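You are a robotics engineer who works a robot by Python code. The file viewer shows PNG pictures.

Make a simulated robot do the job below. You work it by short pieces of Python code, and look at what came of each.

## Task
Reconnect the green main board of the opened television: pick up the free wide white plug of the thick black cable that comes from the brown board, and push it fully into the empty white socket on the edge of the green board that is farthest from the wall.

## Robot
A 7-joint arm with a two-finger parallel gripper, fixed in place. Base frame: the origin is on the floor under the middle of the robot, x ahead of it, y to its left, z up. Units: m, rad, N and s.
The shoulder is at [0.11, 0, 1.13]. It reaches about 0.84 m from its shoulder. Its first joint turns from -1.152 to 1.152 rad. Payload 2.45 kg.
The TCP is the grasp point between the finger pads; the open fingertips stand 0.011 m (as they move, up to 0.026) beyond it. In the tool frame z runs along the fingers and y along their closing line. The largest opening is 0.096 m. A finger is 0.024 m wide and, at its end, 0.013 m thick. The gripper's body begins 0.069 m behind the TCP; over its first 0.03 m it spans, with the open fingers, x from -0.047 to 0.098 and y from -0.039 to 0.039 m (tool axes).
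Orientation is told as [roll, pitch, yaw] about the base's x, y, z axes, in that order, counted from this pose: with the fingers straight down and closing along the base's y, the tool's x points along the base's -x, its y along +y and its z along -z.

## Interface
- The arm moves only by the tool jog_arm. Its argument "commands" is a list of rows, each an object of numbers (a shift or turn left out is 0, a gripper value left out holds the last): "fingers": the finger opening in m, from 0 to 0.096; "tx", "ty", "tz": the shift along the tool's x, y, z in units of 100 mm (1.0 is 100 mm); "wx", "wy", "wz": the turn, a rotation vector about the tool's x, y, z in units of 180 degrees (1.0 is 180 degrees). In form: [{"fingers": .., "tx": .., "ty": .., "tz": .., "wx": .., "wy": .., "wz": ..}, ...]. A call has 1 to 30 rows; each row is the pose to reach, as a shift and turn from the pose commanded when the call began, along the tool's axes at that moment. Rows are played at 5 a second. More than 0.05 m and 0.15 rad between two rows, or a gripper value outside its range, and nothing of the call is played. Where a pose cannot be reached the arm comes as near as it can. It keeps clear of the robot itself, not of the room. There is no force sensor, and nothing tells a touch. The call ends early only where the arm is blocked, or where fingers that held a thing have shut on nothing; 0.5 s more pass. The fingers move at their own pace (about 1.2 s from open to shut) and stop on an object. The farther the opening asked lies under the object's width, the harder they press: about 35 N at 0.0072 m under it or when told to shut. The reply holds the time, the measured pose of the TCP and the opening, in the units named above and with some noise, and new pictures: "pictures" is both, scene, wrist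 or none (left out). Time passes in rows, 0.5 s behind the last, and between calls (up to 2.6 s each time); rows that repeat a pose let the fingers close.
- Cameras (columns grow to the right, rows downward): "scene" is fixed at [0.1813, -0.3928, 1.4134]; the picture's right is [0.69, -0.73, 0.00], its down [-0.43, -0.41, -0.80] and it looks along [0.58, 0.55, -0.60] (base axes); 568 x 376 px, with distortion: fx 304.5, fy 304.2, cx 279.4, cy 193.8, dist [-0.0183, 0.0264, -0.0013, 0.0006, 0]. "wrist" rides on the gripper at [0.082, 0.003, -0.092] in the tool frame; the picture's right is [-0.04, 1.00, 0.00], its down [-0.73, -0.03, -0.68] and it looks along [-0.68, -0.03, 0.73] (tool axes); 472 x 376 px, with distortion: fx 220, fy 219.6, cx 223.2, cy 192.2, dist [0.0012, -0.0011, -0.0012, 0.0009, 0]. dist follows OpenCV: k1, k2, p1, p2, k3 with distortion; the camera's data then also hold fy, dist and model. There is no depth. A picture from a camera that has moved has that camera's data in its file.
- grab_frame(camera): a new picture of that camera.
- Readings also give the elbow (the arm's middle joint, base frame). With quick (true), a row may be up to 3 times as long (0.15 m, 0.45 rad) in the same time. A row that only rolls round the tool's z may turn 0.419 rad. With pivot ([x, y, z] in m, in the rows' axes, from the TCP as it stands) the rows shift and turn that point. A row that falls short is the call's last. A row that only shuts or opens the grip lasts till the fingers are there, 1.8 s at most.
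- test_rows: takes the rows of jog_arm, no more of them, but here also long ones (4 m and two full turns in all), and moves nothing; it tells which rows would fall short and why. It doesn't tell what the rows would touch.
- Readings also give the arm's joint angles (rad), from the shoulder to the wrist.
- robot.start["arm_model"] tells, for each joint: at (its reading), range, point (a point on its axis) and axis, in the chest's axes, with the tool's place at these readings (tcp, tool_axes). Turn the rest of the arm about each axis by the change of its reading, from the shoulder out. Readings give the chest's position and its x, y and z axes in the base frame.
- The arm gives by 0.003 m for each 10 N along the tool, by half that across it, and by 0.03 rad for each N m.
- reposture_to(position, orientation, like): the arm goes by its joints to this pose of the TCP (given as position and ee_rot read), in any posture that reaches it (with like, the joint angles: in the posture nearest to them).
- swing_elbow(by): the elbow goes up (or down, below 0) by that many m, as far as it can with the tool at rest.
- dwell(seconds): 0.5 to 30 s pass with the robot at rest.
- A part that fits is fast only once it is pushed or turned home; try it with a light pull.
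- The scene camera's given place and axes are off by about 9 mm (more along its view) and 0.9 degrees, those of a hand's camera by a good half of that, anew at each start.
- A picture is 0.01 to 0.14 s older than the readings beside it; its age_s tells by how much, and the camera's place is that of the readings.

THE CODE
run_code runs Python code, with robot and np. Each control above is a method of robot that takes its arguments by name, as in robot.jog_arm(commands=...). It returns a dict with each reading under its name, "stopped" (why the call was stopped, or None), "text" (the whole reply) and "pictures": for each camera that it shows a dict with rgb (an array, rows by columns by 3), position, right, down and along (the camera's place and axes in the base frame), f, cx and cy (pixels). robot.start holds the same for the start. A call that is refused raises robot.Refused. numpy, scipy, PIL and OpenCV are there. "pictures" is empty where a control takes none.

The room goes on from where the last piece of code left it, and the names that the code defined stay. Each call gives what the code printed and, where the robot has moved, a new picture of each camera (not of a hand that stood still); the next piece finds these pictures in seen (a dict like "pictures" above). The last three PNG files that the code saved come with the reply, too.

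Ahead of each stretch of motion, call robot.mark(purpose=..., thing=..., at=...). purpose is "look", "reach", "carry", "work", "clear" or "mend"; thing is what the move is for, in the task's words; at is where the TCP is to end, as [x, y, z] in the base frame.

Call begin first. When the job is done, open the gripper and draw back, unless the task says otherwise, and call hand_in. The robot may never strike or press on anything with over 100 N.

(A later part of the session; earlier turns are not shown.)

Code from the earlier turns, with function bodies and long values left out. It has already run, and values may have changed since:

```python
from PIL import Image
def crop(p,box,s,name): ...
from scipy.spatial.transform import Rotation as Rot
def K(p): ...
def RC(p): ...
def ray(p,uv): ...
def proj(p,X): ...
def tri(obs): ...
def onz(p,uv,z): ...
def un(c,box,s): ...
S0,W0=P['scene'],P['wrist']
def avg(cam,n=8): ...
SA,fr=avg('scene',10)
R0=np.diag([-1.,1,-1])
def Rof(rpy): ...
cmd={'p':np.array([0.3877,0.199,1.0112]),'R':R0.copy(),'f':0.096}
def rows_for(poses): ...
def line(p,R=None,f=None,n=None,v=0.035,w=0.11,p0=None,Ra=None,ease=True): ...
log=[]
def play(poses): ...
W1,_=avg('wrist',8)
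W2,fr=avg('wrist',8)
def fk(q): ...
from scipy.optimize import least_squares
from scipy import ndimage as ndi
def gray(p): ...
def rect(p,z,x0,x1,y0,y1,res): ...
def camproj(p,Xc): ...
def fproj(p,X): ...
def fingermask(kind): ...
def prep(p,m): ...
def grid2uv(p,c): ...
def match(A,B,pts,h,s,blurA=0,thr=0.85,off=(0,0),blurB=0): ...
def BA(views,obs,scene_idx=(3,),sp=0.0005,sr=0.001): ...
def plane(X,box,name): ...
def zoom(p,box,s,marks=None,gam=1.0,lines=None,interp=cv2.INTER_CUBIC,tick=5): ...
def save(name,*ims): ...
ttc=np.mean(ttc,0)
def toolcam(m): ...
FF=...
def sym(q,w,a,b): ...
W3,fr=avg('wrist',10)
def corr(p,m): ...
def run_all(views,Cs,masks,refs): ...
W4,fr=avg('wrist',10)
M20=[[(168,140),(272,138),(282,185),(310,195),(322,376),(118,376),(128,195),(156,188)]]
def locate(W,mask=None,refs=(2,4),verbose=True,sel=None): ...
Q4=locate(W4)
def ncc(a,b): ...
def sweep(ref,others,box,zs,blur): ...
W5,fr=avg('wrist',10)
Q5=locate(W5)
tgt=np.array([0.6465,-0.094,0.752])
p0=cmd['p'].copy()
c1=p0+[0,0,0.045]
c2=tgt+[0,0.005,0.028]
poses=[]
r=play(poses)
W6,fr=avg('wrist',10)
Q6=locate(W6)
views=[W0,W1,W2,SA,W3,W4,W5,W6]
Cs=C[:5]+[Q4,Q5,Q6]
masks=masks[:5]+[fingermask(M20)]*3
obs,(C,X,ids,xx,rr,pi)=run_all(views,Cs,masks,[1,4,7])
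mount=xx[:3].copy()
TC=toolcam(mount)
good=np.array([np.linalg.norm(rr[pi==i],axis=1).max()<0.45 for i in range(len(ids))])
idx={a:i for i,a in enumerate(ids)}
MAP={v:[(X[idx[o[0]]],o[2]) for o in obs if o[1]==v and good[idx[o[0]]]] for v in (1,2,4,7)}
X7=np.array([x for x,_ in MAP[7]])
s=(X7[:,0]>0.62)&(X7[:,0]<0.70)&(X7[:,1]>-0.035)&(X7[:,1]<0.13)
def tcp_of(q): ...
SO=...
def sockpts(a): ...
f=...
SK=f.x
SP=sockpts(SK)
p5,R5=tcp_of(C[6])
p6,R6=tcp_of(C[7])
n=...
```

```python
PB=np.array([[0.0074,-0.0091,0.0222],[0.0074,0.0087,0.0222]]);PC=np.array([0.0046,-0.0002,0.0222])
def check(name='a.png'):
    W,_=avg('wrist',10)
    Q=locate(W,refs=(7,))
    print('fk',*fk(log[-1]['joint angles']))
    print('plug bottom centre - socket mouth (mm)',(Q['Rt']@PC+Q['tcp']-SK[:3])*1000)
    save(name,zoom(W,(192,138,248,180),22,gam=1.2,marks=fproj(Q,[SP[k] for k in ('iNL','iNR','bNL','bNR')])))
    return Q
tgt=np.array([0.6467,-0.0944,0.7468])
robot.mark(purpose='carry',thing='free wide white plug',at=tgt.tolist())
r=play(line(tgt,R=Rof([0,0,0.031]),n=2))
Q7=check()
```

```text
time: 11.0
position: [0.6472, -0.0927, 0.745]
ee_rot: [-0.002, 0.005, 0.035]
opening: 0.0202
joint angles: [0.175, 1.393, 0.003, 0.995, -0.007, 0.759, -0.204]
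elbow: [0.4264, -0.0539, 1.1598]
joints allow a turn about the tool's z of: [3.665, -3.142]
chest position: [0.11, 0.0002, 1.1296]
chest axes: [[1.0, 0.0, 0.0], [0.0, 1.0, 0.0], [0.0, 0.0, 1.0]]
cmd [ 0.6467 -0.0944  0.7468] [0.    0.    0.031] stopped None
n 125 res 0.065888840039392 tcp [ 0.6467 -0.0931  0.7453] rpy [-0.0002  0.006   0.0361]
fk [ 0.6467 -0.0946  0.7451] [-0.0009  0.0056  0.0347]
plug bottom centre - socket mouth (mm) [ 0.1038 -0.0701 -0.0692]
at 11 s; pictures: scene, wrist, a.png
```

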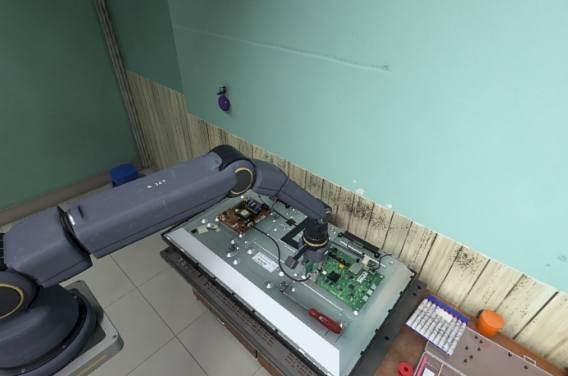

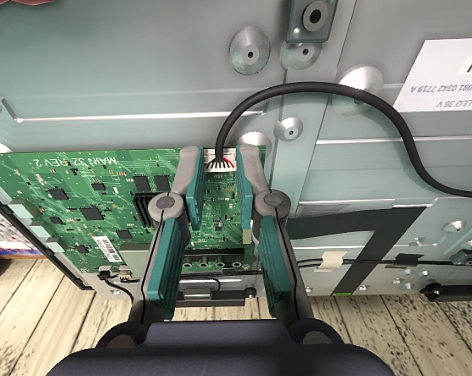

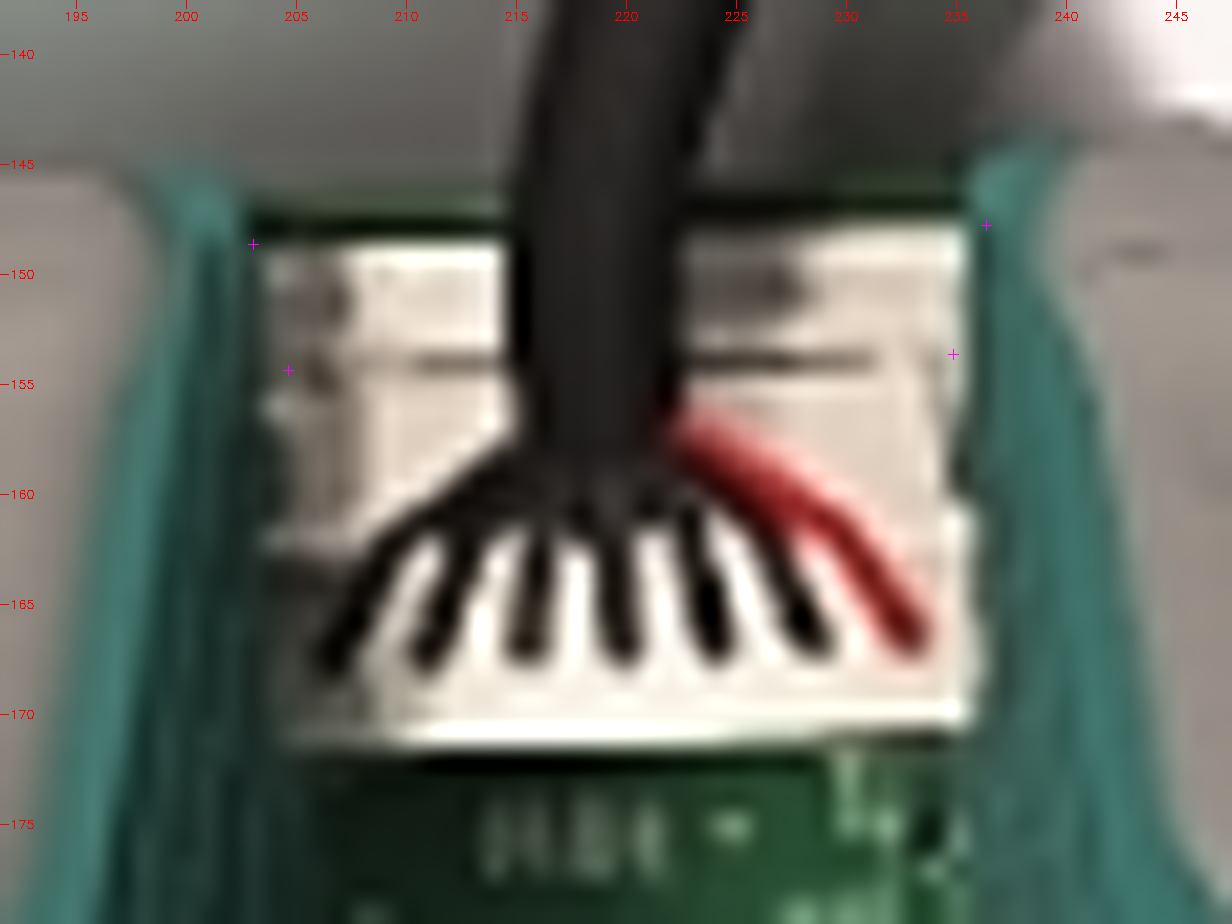

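```python
tgt=np.array([0.6467,-0.0944,0.7412])
robot.mark(purpose='work',thing='white plug into the white socket',at=tgt.tolist())
r=play(line(tgt,n=4,ease=False))
Q8=check()
```

```text
time: 11.9
position: [0.6465, -0.0948, 0.7427]
ee_rot: [0.0, 0.007, 0.035]
opening: 0.0202
joint angles: [0.175, 1.403, 0.003, 0.981, -0.005, 0.764, -0.206]
elbow: [0.4288, -0.0565, 1.1576]
joints allow a turn about the tool's z of: [3.665, -3.142]
chest position: [0.1099, 0.0002, 1.1296]
chest axes: [[1.0, 0.0, 0.0001], [0.0, 1.0, 0.0], [-0.0001, 0.0, 1.0]]
cmd [ 0.6467 -0.0944  0.7412] [0.    0.    0.031] stopped None
n 123 res 0.07208844815370696 tcp [ 0.6474 -0.0932  0.7424] rpy [0.0009 0.007  0.036 ]
fk [ 0.6476 -0.0944  0.7428] [0.0007 0.0063 0.0352]
plug bottom centre - socket mouth (mm) [ 0.7377 -0.1229 -2.9234]
at 12 s; pictures: scene, wrist, a.png
```

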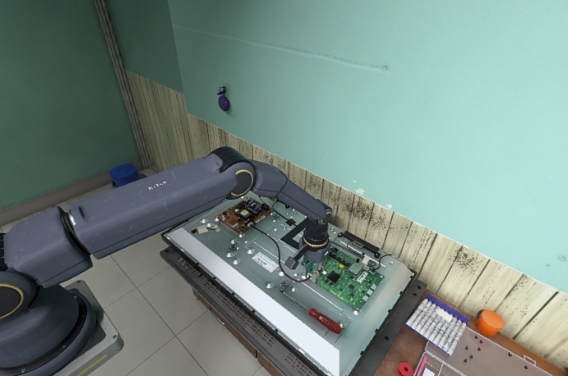

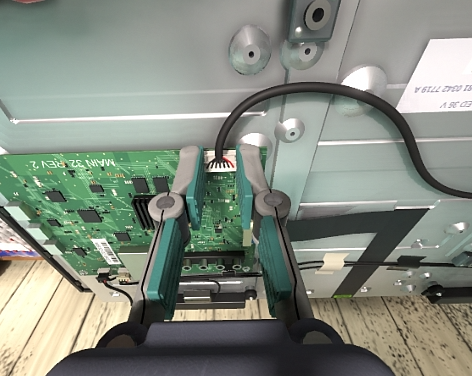

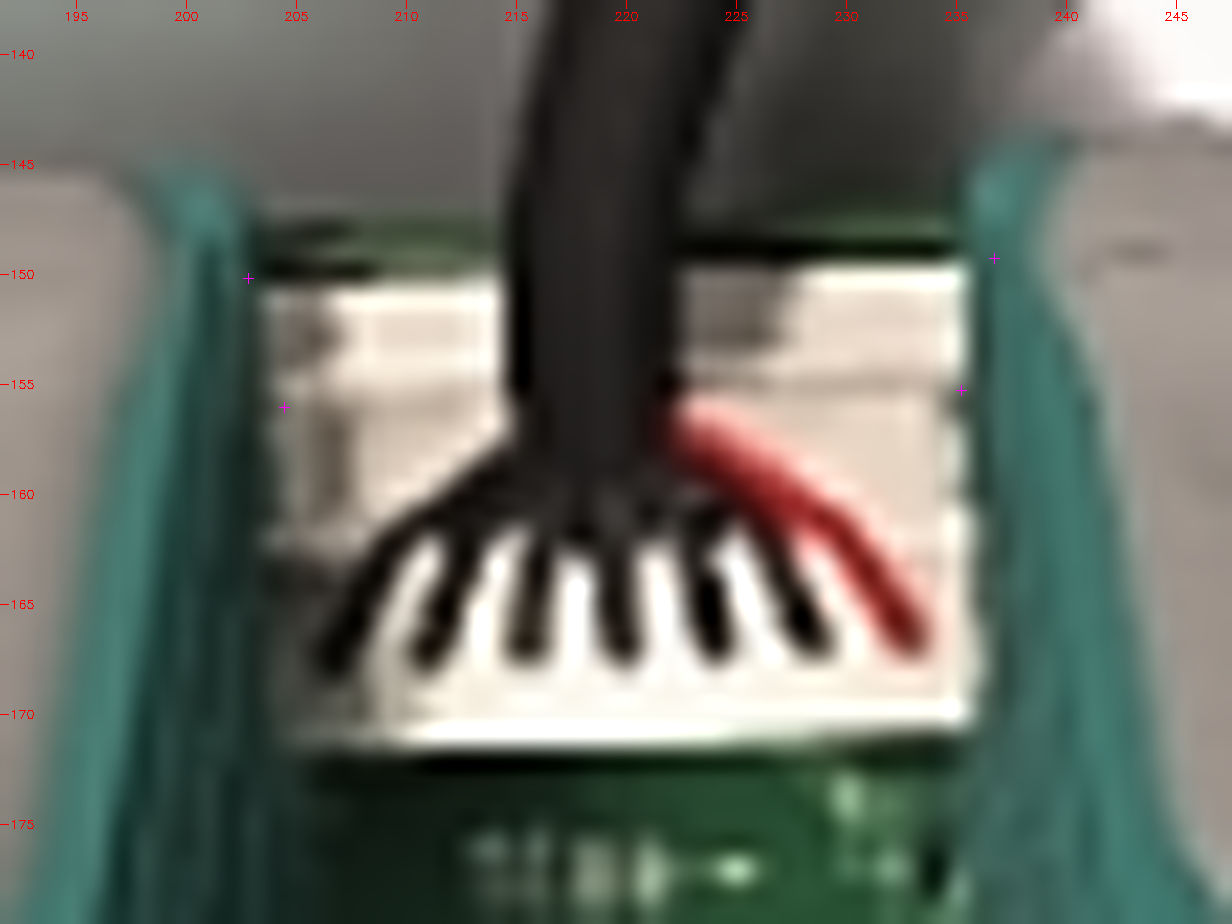

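```python
tgt=np.array([0.6465,-0.0944,0.7365])
robot.mark(purpose='work',thing='white plug into the white socket',at=tgt.tolist())
r=play(line(tgt,n=4,ease=False))
Q9=check()
```

```text
time: 12.9
position: [0.6464, -0.0949, 0.7425]
ee_rot: [0.002, 0.004, 0.034]
opening: 0.0202
joint angles: [0.176, 1.403, 0.003, 0.983, -0.005, 0.759, -0.206]
elbow: [0.428, -0.0564, 1.1574]
joints allow a turn about the tool's z of: [3.665, -3.142]
chest position: [0.1097, 0.0003, 1.1296]
chest axes: [[1.0, 0.0, 0.0003], [0.0, 1.0, -0.0001], [-0.0003, 0.0001, 1.0]]
cmd [ 0.6465 -0.0944  0.7365] [0.    0.    0.031] stopped None
n 125 res 0.06490072751267917 tcp [ 0.6473 -0.0932  0.7423] rpy [0.0015 0.0043 0.0359]
fk [ 0.6477 -0.095   0.7423] [0.0001 0.0034 0.0342]
plug bottom centre - socket mouth (mm) [ 0.7639 -0.1628 -3.0769]
at 13 s; pictures: scene, wrist, a.png
```

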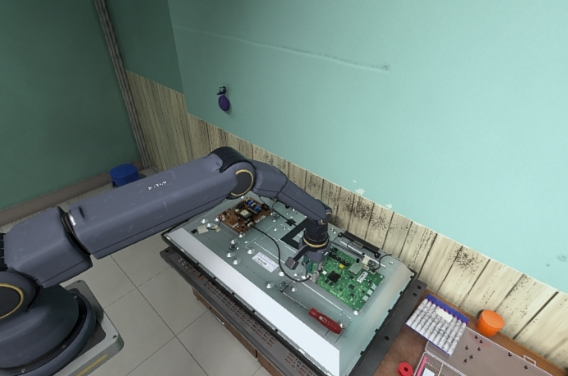

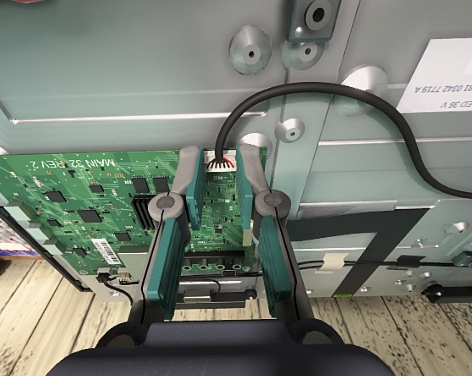

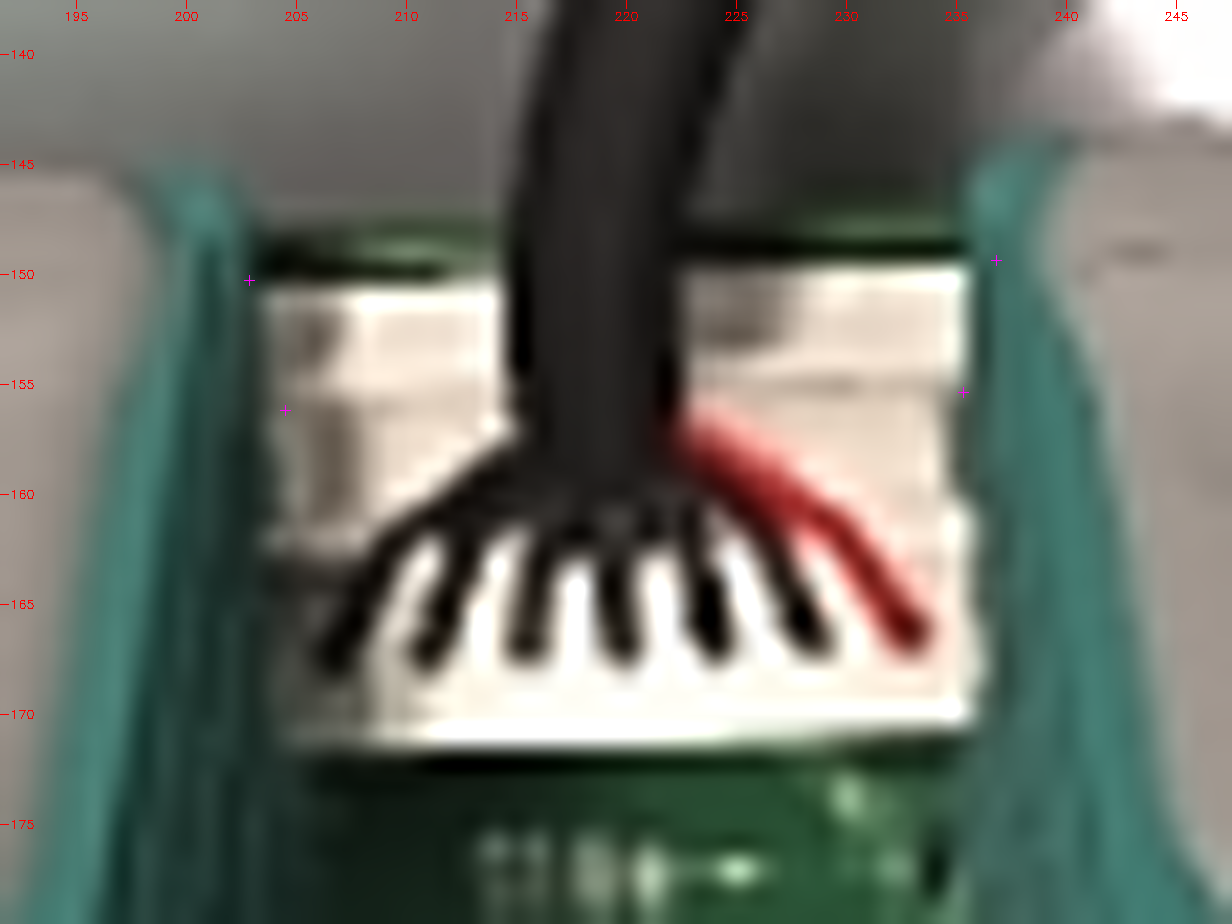

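```python
BO={2:dict(sbNL=(437.5,154),sbNR=(447.3,153.5),stNR=(451,156),ptNR=(455.3,161),ptFR=(442.3,178.5),ptFL=(433.5,178.7),sbFL=(425.3,171.8),stFL=(428.8,175.2)),
1:dict(sbNL=(388.7,156.2),sbNR=(395.3,156),stNR=(398,158),ptNR=(400.5,161.5),ptFR=(393,174.5),ptFL=(386.5,175),sbFL=(381.5,169.3))}
def bp(a):
    cx,cy,zb,h,H=a;R=Rot.from_euler('z',0.031).as_matrix();w,d=SK[4]/2,SK[5]/2;W,D=0.0197/2,0.0069/2
    L=dict(sbNL=(-w,-d,0),sbNR=(-w,d,0),stNR=(-w,d,h),stNL=(-w,-d,h),ptNR=(-W,D,H),ptFR=(W,D,H),ptFL=(W,-D,H),ptNL=(-W,-D,H),sbFL=(w,-d,0),stFL=(w,-d,h))
    return {k:R@np.array(v)+[cx,cy,zb] for k,v in L.items()}
f=least_squares(lambda a:np.concatenate([fproj(C[v],bp(a)[k])-uv for v,o in BO.items() for k,uv in o.items()]),[0.668,0.192,0.718,0.0048,0.011],x_scale=1e-3)
print(f.x*1000,np.std(f.fun))
save('a.png',zoom(W2,(420,148,460,184),24,marks=fproj(C[2],list(bp(f.x).values()))),zoom(W1,(376,148,406,184),24,marks=fproj(C[1],list(bp(f.x).values()))))
ms=[SP[k] for k in SP]+[SP['iFL']-[0,0,d] for d in (0.002,0.003,0.004)]+[SP['iFR']-[0,0.005,d] for d in (0.002,0.003,0.004)]
Image.fromarray(np.vstack([zoom(W4,(32,153,87,178),24,gam=2.5,marks=fproj(C[5],ms)),zoom(W3,(45,141,100,166),24,gam=2.5,marks=fproj(C[4],ms))])).save('b.png')
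S9,_=avg('scene',12)
save('c.png',zoom(S9,(290,250,330,290),20),zoom(SA,(290,250,330,290),20))
```

```text
[668.5353 192.955  718.0604   4.8626  11.124 ] 0.2936056809313496
at 13 s; pictures: a.png, b.png, c.png
```

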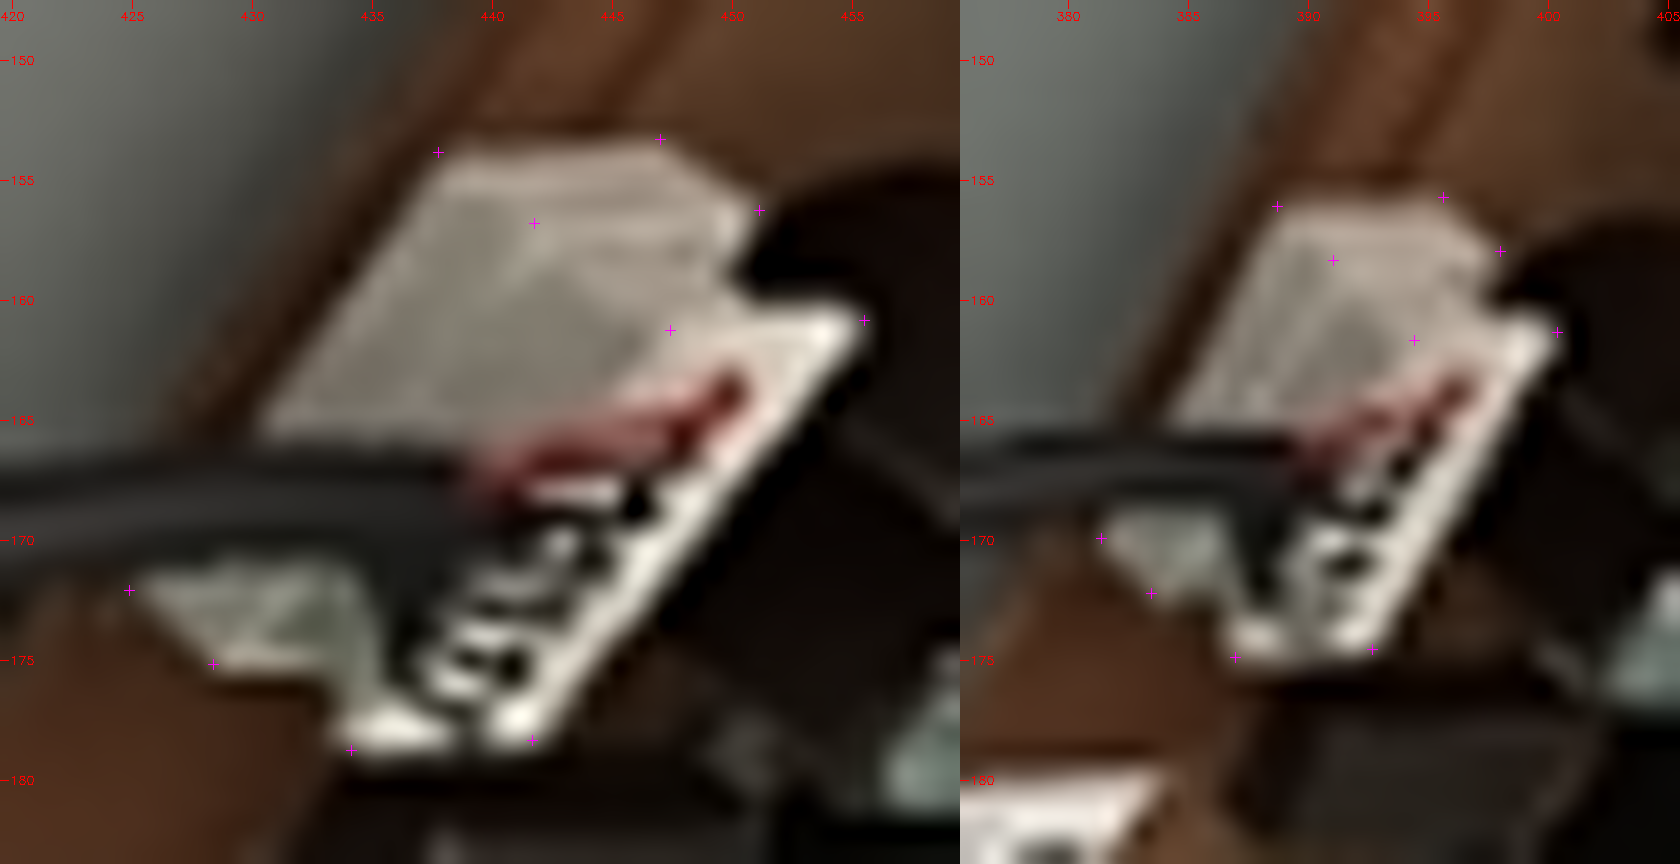

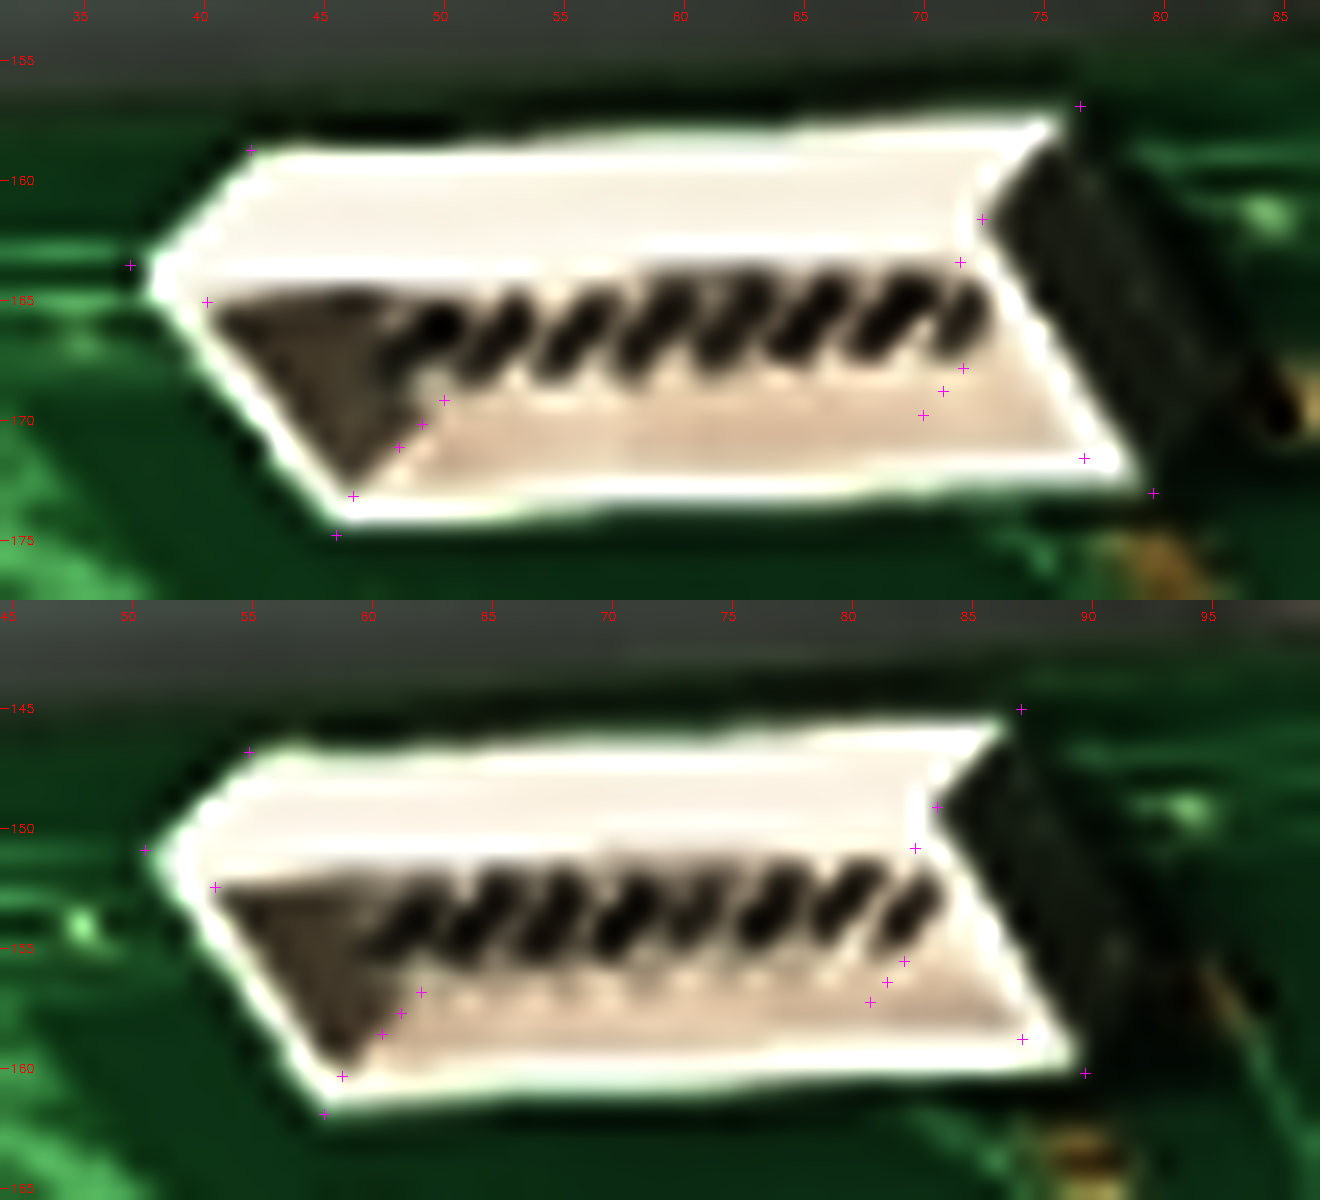

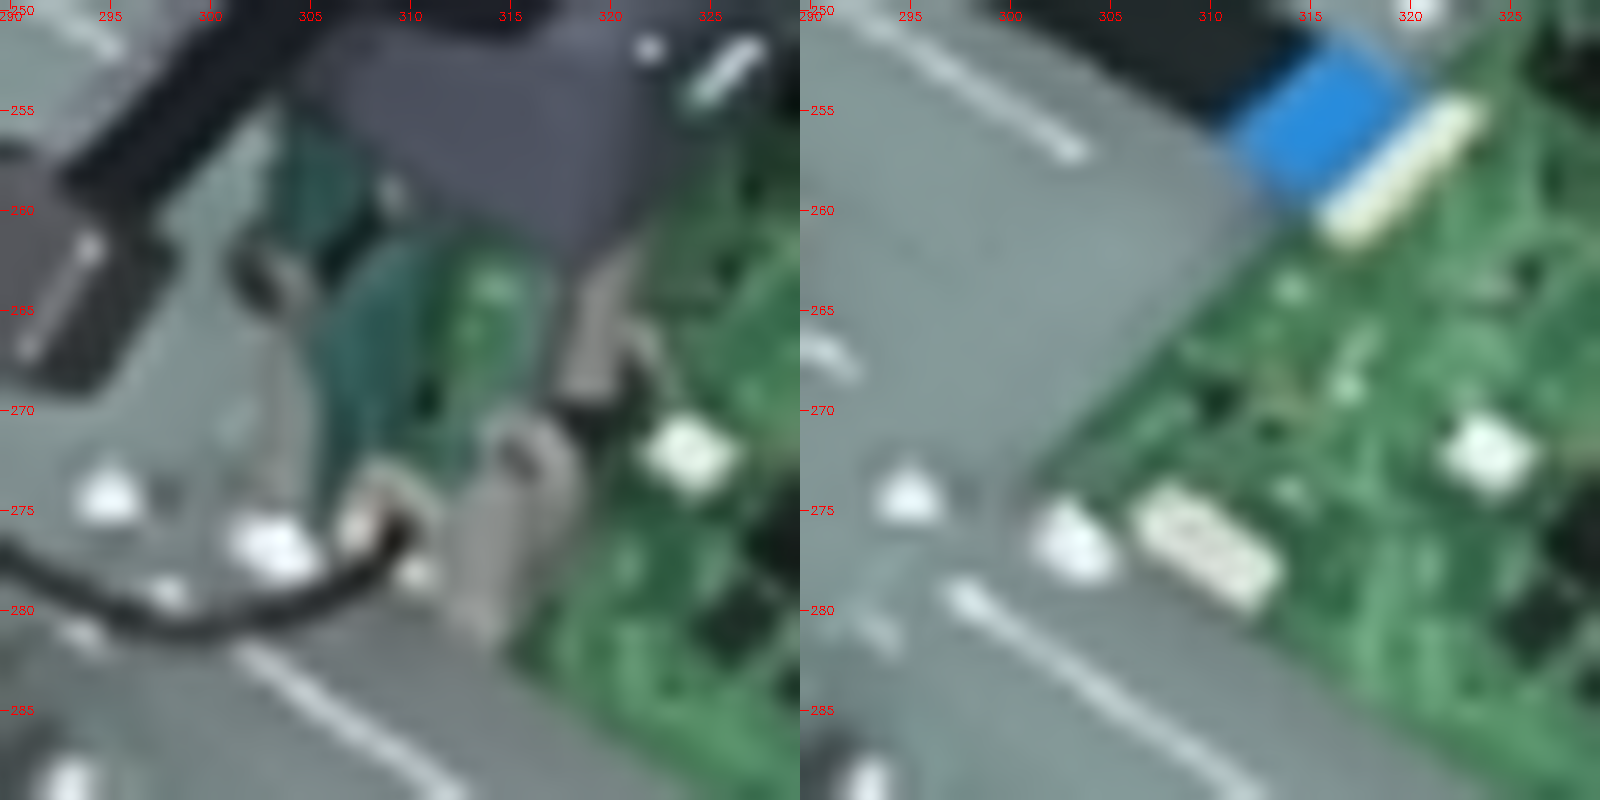

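```python
tgt=np.array([0.6461,-0.0944,0.7323])
robot.mark(purpose='work',thing='white plug into the white socket',at=tgt.tolist())
r=play(line(tgt,n=4,ease=False))
Q10=check()
```

```text
time: 14.0
position: [0.6465, -0.0949, 0.7423]
ee_rot: [0.0, 0.006, 0.034]
opening: 0.0202
joint angles: [0.175, 1.405, 0.003, 0.977, -0.005, 0.764, -0.206]
elbow: [0.4289, -0.0576, 1.1542]
joints allow a turn about the tool's z of: [3.665, -3.142]
chest position: [0.1095, 0.0003, 1.1297]
chest axes: [[1.0, 0.0, 0.0005], [0.0, 1.0, -0.0001], [-0.0005, 0.0001, 1.0]]
cmd [ 0.6461 -0.0944  0.7323] [0.    0.    0.031] stopped None
n 117 res 0.08915047085058347 tcp [ 0.6474 -0.0932  0.7421] rpy [0.001  0.0062 0.0359]
fk [ 0.6484 -0.0946  0.7426] [0.0003 0.0044 0.0352]
plug bottom centre - socket mouth (mm) [ 0.7519 -0.1505 -3.1924]
at 14 s; pictures: scene, wrist, a.png
```

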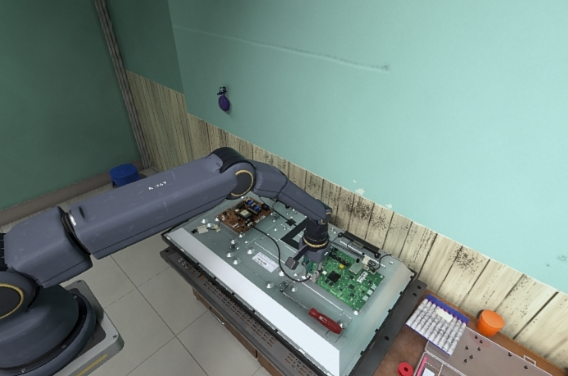

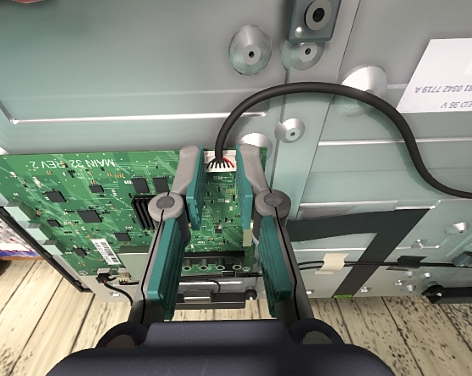

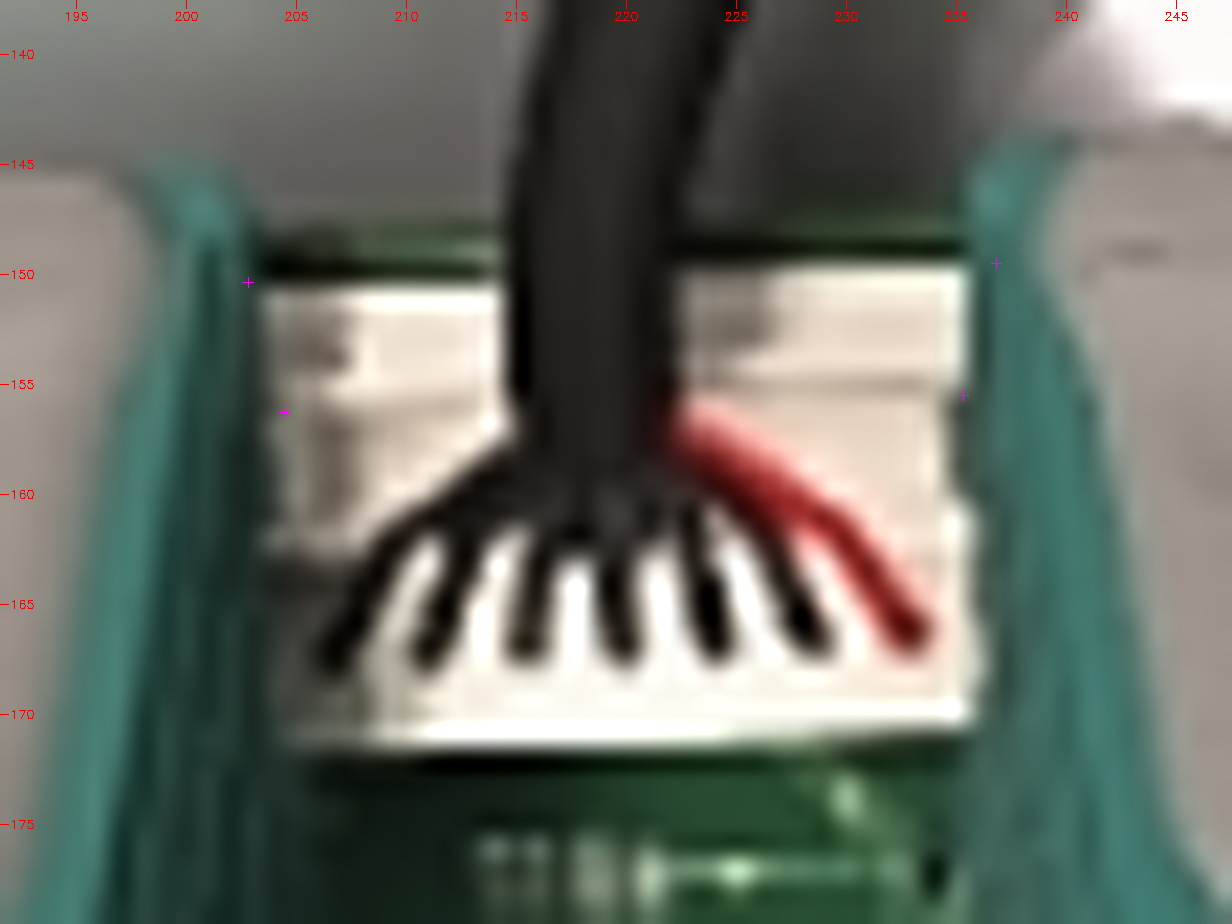

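```python
def shift(A,B,box):
    x0,y0,x1,y1=box;U,V=np.meshgrid(np.arange(x0,x1),np.arange(y0,y1))
    a=ndi.gaussian_filter(gray(A),0.6)[y0:y1,x0:x1].ravel();g=ndi.gaussian_filter(gray(B),0.6).astype(float)
    f=least_squares(lambda x:x[2]*ndi.map_coordinates(g,[V.ravel()+x[1],U.ravel()+x[0]],order=3)+x[3]-a,[0.01,0.01,1,0],loss='soft_l1',f_scale=5)
    return f.x[:2]
for Q in (W5,W6,Q8,Q9,Q10): print(shift(Q7,Q,(212,162,235,171)),shift(Q7,Q,(155,192,178,212)),shift(Q7,Q,(262,190,286,210)))
tgt=np.array([0.6469,-0.0944,0.7450])
robot.mark(purpose='work',thing='white plug in the white socket (light pull)',at=tgt.tolist())
r=play(line(tgt,n=5))
Q11=check()
print(shift(Q7,Q11,(212,162,235,171)))
```

```text
[0.0021 0.0274] [-0.0617  0.1492] [ 0.047  -0.2681]
[-0.0002  0.0361] [0.0016 0.014 ] [-0.0085  0.0049]
[-0.0038  0.0149] [ 0.0038 -0.0065] [0.0256 0.0069]
[-0.0054  0.0054] [-0.006  -0.0092] [0.0406 0.0145]
[-0.0005  0.0006] [-0.0056 -0.0106] [0.0459 0.0177]
time: 15.4
position: [0.6475, -0.0948, 0.7449]
ee_rot: [0.0, 0.006, 0.034]
opening: 0.0202
joint angles: [0.175, 1.398, 0.003, 0.988, -0.007, 0.761, -0.204]
elbow: [0.4271, -0.0527, 1.1563]
joints allow a turn about the tool's z of: [3.665, -3.142]
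chest position: [0.11, 0.0002, 1.1296]
chest axes: [[1.0, 0.0, 0.0], [0.0, 1.0, 0.0], [0.0, 0.0, 1.0]]
cmd [ 0.6469 -0.0944  0.745 ] [0.    0.    0.031] stopped None
n 121 res 0.08156162429189351 tcp [ 0.6472 -0.0932  0.7438] rpy [-0.0002  0.0057  0.0361]
fk [ 0.6472 -0.0947  0.7439] [-0.0009  0.0056  0.0347]
plug bottom centre - socket mouth (mm) [ 0.5977 -0.1795 -1.5454]
[-0.0036  0.015 ]
at 15 s; pictures: scene, wrist, a.png
```

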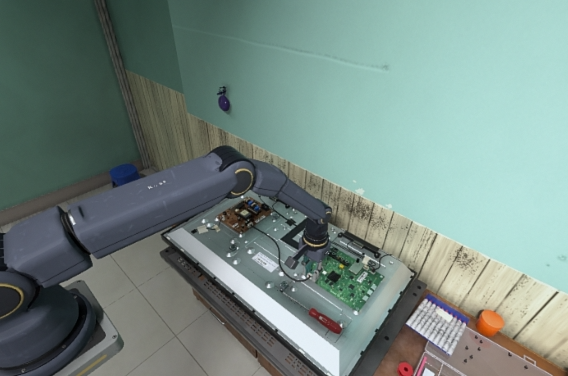

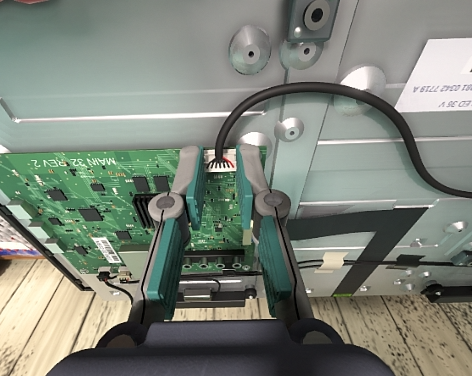

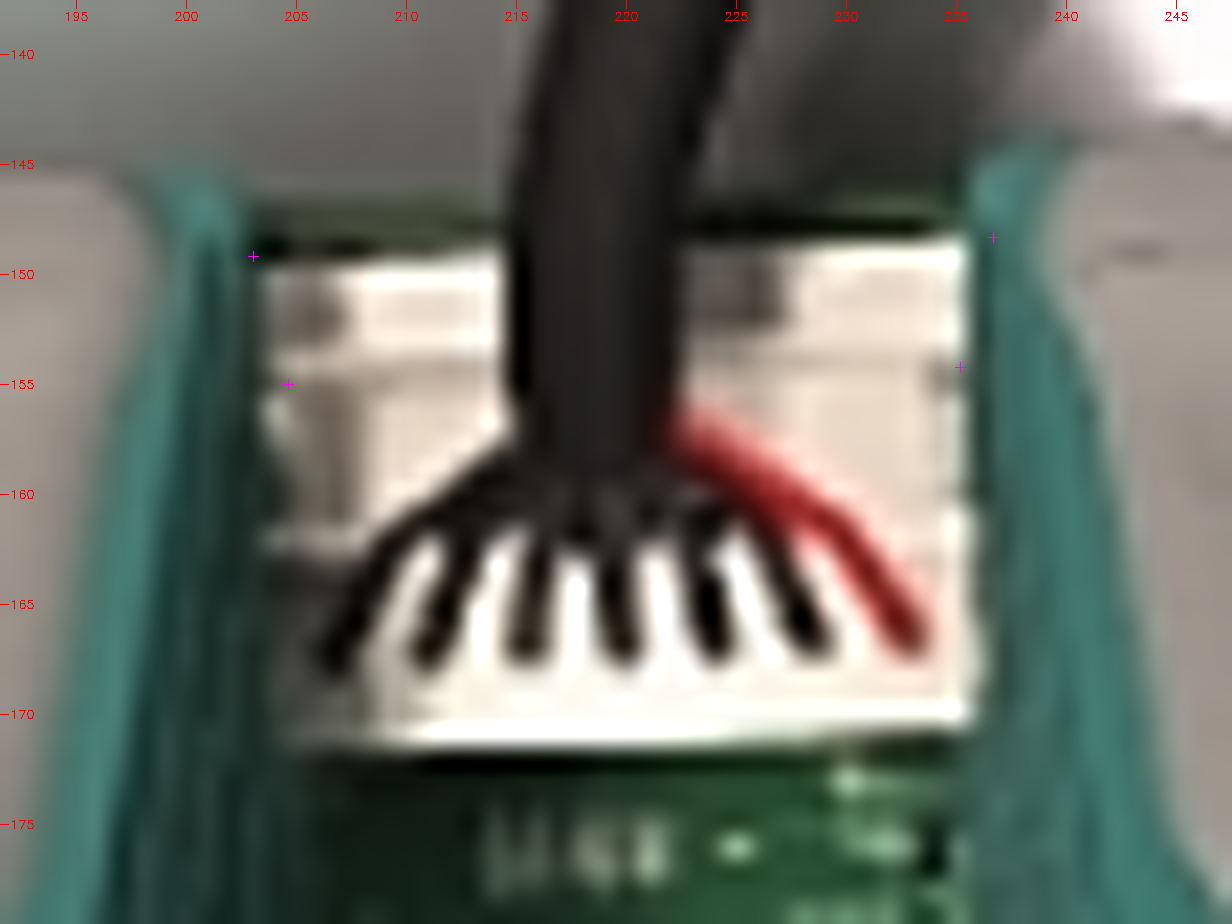

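```python
save('a.png',zoom(Q10,(160,130,280,235),10,gam=0.7))
p10,R10=Q10['tcp'],Q10['Rt']
def box_lines(q,P,c): 
    uv=fproj(q,P);return [(uv[i],uv[(i+1)%len(P)],c) for i in range(len(P))]
def foot(q,z):
    L=[]
    for sg in (1,-1):
        P=np.array([R10@np.array([x,sg*y,0.0175])+p10 for x,y in ((0.017,0.0097),(-0.007,0.0097),(-0.007,0.023),(0.017,0.023))]);P[:,2]=z
        L+=box_lines(q,P,(255,255,0))
    return L
save('b.png',zoom(W4,(5,140,125,200),12,lines=foot(C[5],0.7183)))
save('c.png',zoom(W2,(80,125,170,175),16,lines=foot(C[2],0.7183)))
```

```text
at 15 s; pictures: a.png, b.png, c.png
```

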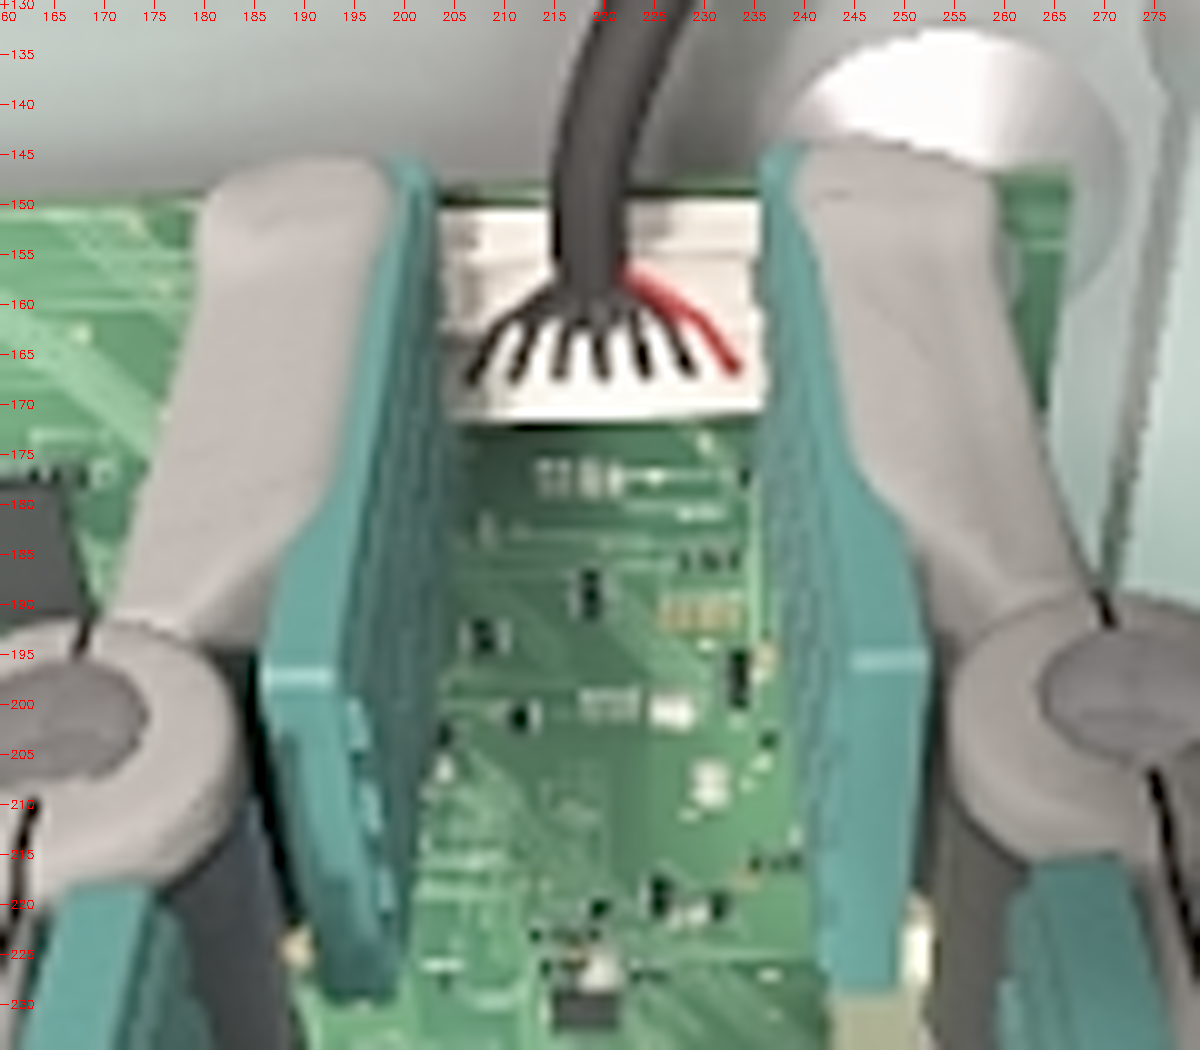

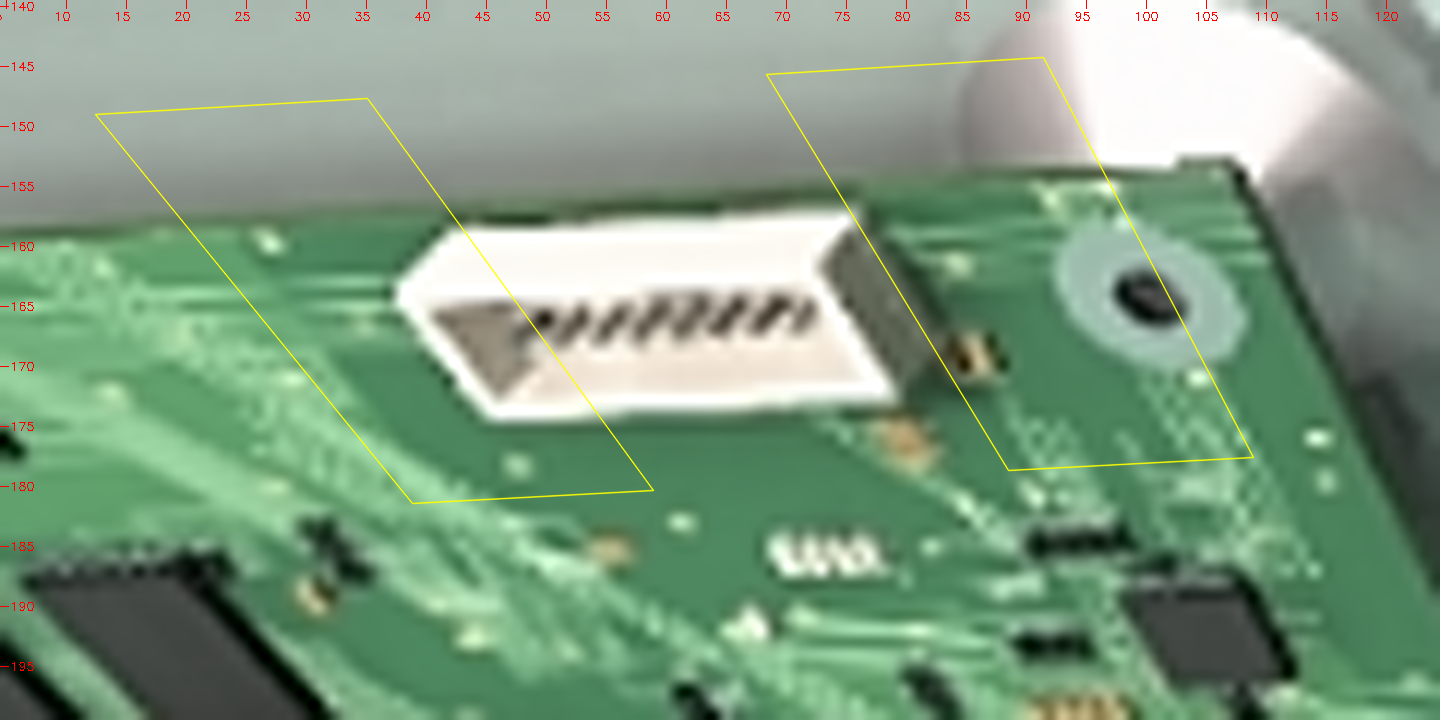

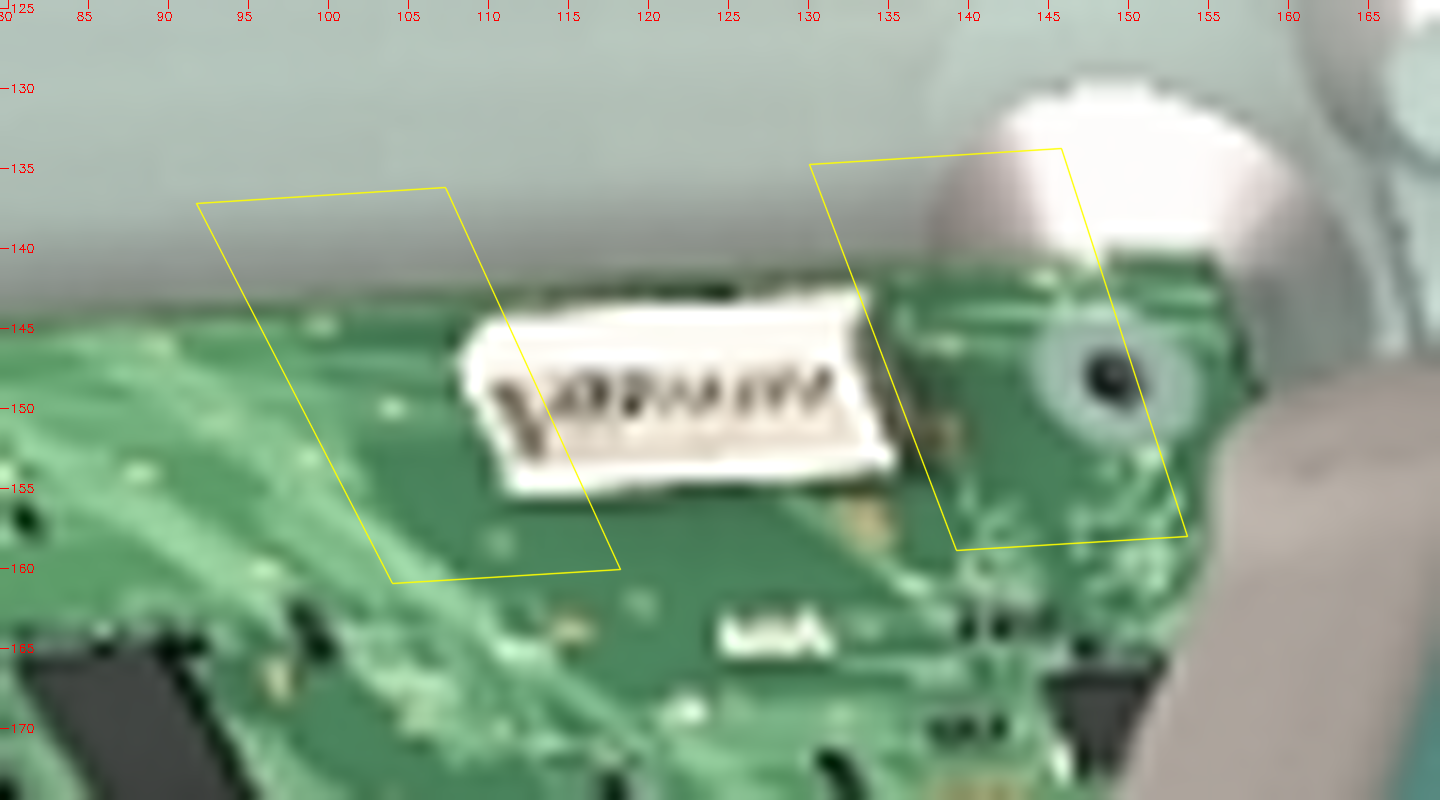

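```python
tgt=np.array([0.6463,-0.0943,0.7405])
robot.mark(purpose='mend',thing='white plug into the white socket',at=tgt.tolist())
up=np.array([0.6463,-0.0943,0.7505])
r=play(line(up,n=3)+line(tgt,p0=up,n=7))
Q12=check()
print(shift(Q7,Q12,(212,162,235,171)))
```

```text
time: 17.5
position: [0.6471, -0.0945, 0.7436]
ee_rot: [0.002, 0.006, 0.034]
opening: 0.0202
joint angles: [0.176, 1.4, 0.003, 0.99, -0.005, 0.759, -0.206]
elbow: [0.4276, -0.0553, 1.1593]
joints allow a turn about the tool's z of: [3.665, -3.142]
chest position: [0.1099, 0.0002, 1.1296]
chest axes: [[1.0, 0.0, 0.0001], [0.0, 1.0, 0.0], [-0.0001, 0.0, 1.0]]
cmd [ 0.6463 -0.0943  0.7405] [0.    0.    0.031] stopped None
n 120 res 0.07448549633862456 tcp [ 0.6463 -0.0934  0.7425] rpy [0.0014 0.0056 0.0361]
fk [ 0.646  -0.0947  0.7424] [0.0009 0.0073 0.0343]
plug bottom centre - socket mouth (mm) [-0.306  -0.3548 -2.8414]
[-0.0075  0.0021]
at 18 s; pictures: scene, wrist, a.png
```

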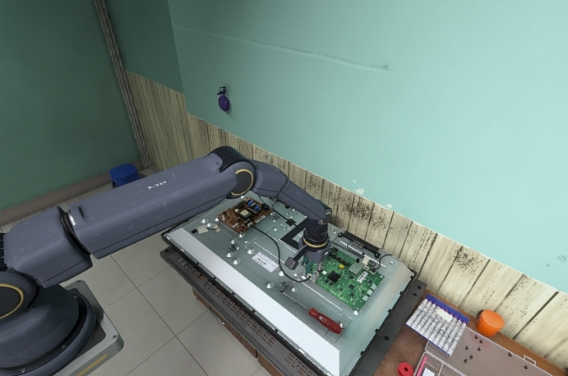

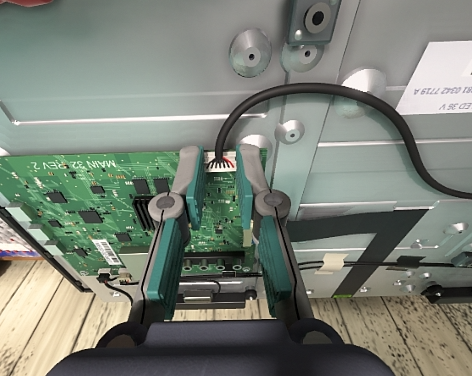

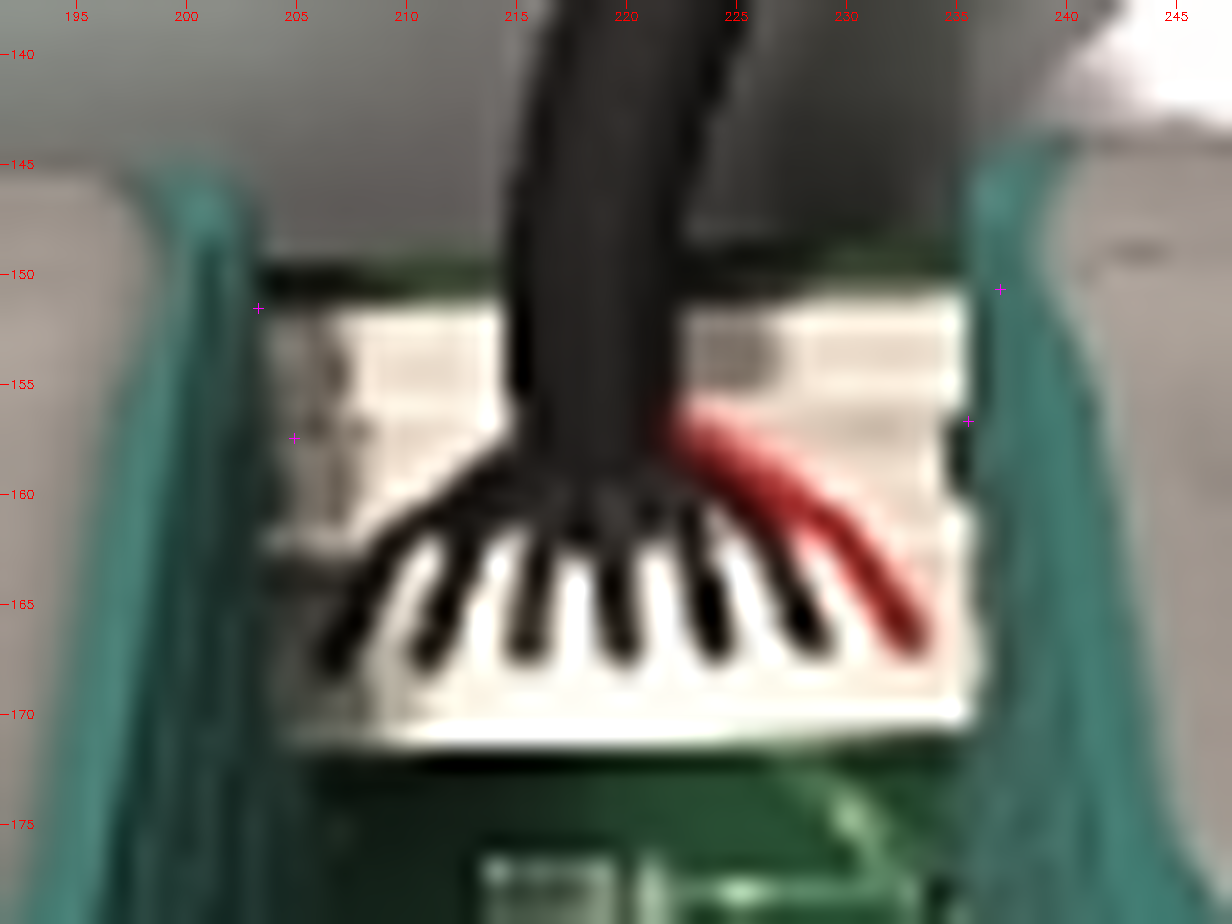

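```python
a=np.array([0.6466,-0.0942,0.7425]);tgt=np.array([0.6467,-0.0942,0.7458])
robot.mark(purpose='mend',thing='white plug (grip it higher)',at=tgt.tolist())
r=play([(a,cmd['R'],None),(a,cmd['R'],0.0222),(tgt,cmd['R'],0.0222)])
Q13=check()
print(shift(Q7,Q13,(212,162,235,171)))
```

```text
time: 18.7
position: [0.6452, -0.0941, 0.7446]
ee_rot: [0.002, 0.006, 0.034]
opening: 0.0213
joint angles: [0.178, 1.388, 0.003, 1.004, -0.007, 0.756, -0.208]
elbow: [0.426, -0.0539, 1.1616]
joints allow a turn about the tool's z of: [3.665, -3.142]
chest position: [0.11, 0.0002, 1.1296]
chest axes: [[1.0, 0.0, 0.0], [0.0, 1.0, 0.0], [0.0, 0.0, 1.0]]
cmd [ 0.6467 -0.0942  0.7458] [0.    0.    0.031] stopped None
n 126 res 0.07933063562596487 tcp [ 0.6453 -0.0938  0.7454] rpy [0.0011 0.0061 0.0358]
fk [ 0.6452 -0.096   0.7458] [-0.0006  0.0066  0.0358]
plug bottom centre - socket mouth (mm) [-1.2983 -0.7413  0.1062]
[ 0.9864 -1.2267]
at 19 s; pictures: scene, wrist, a.png
```

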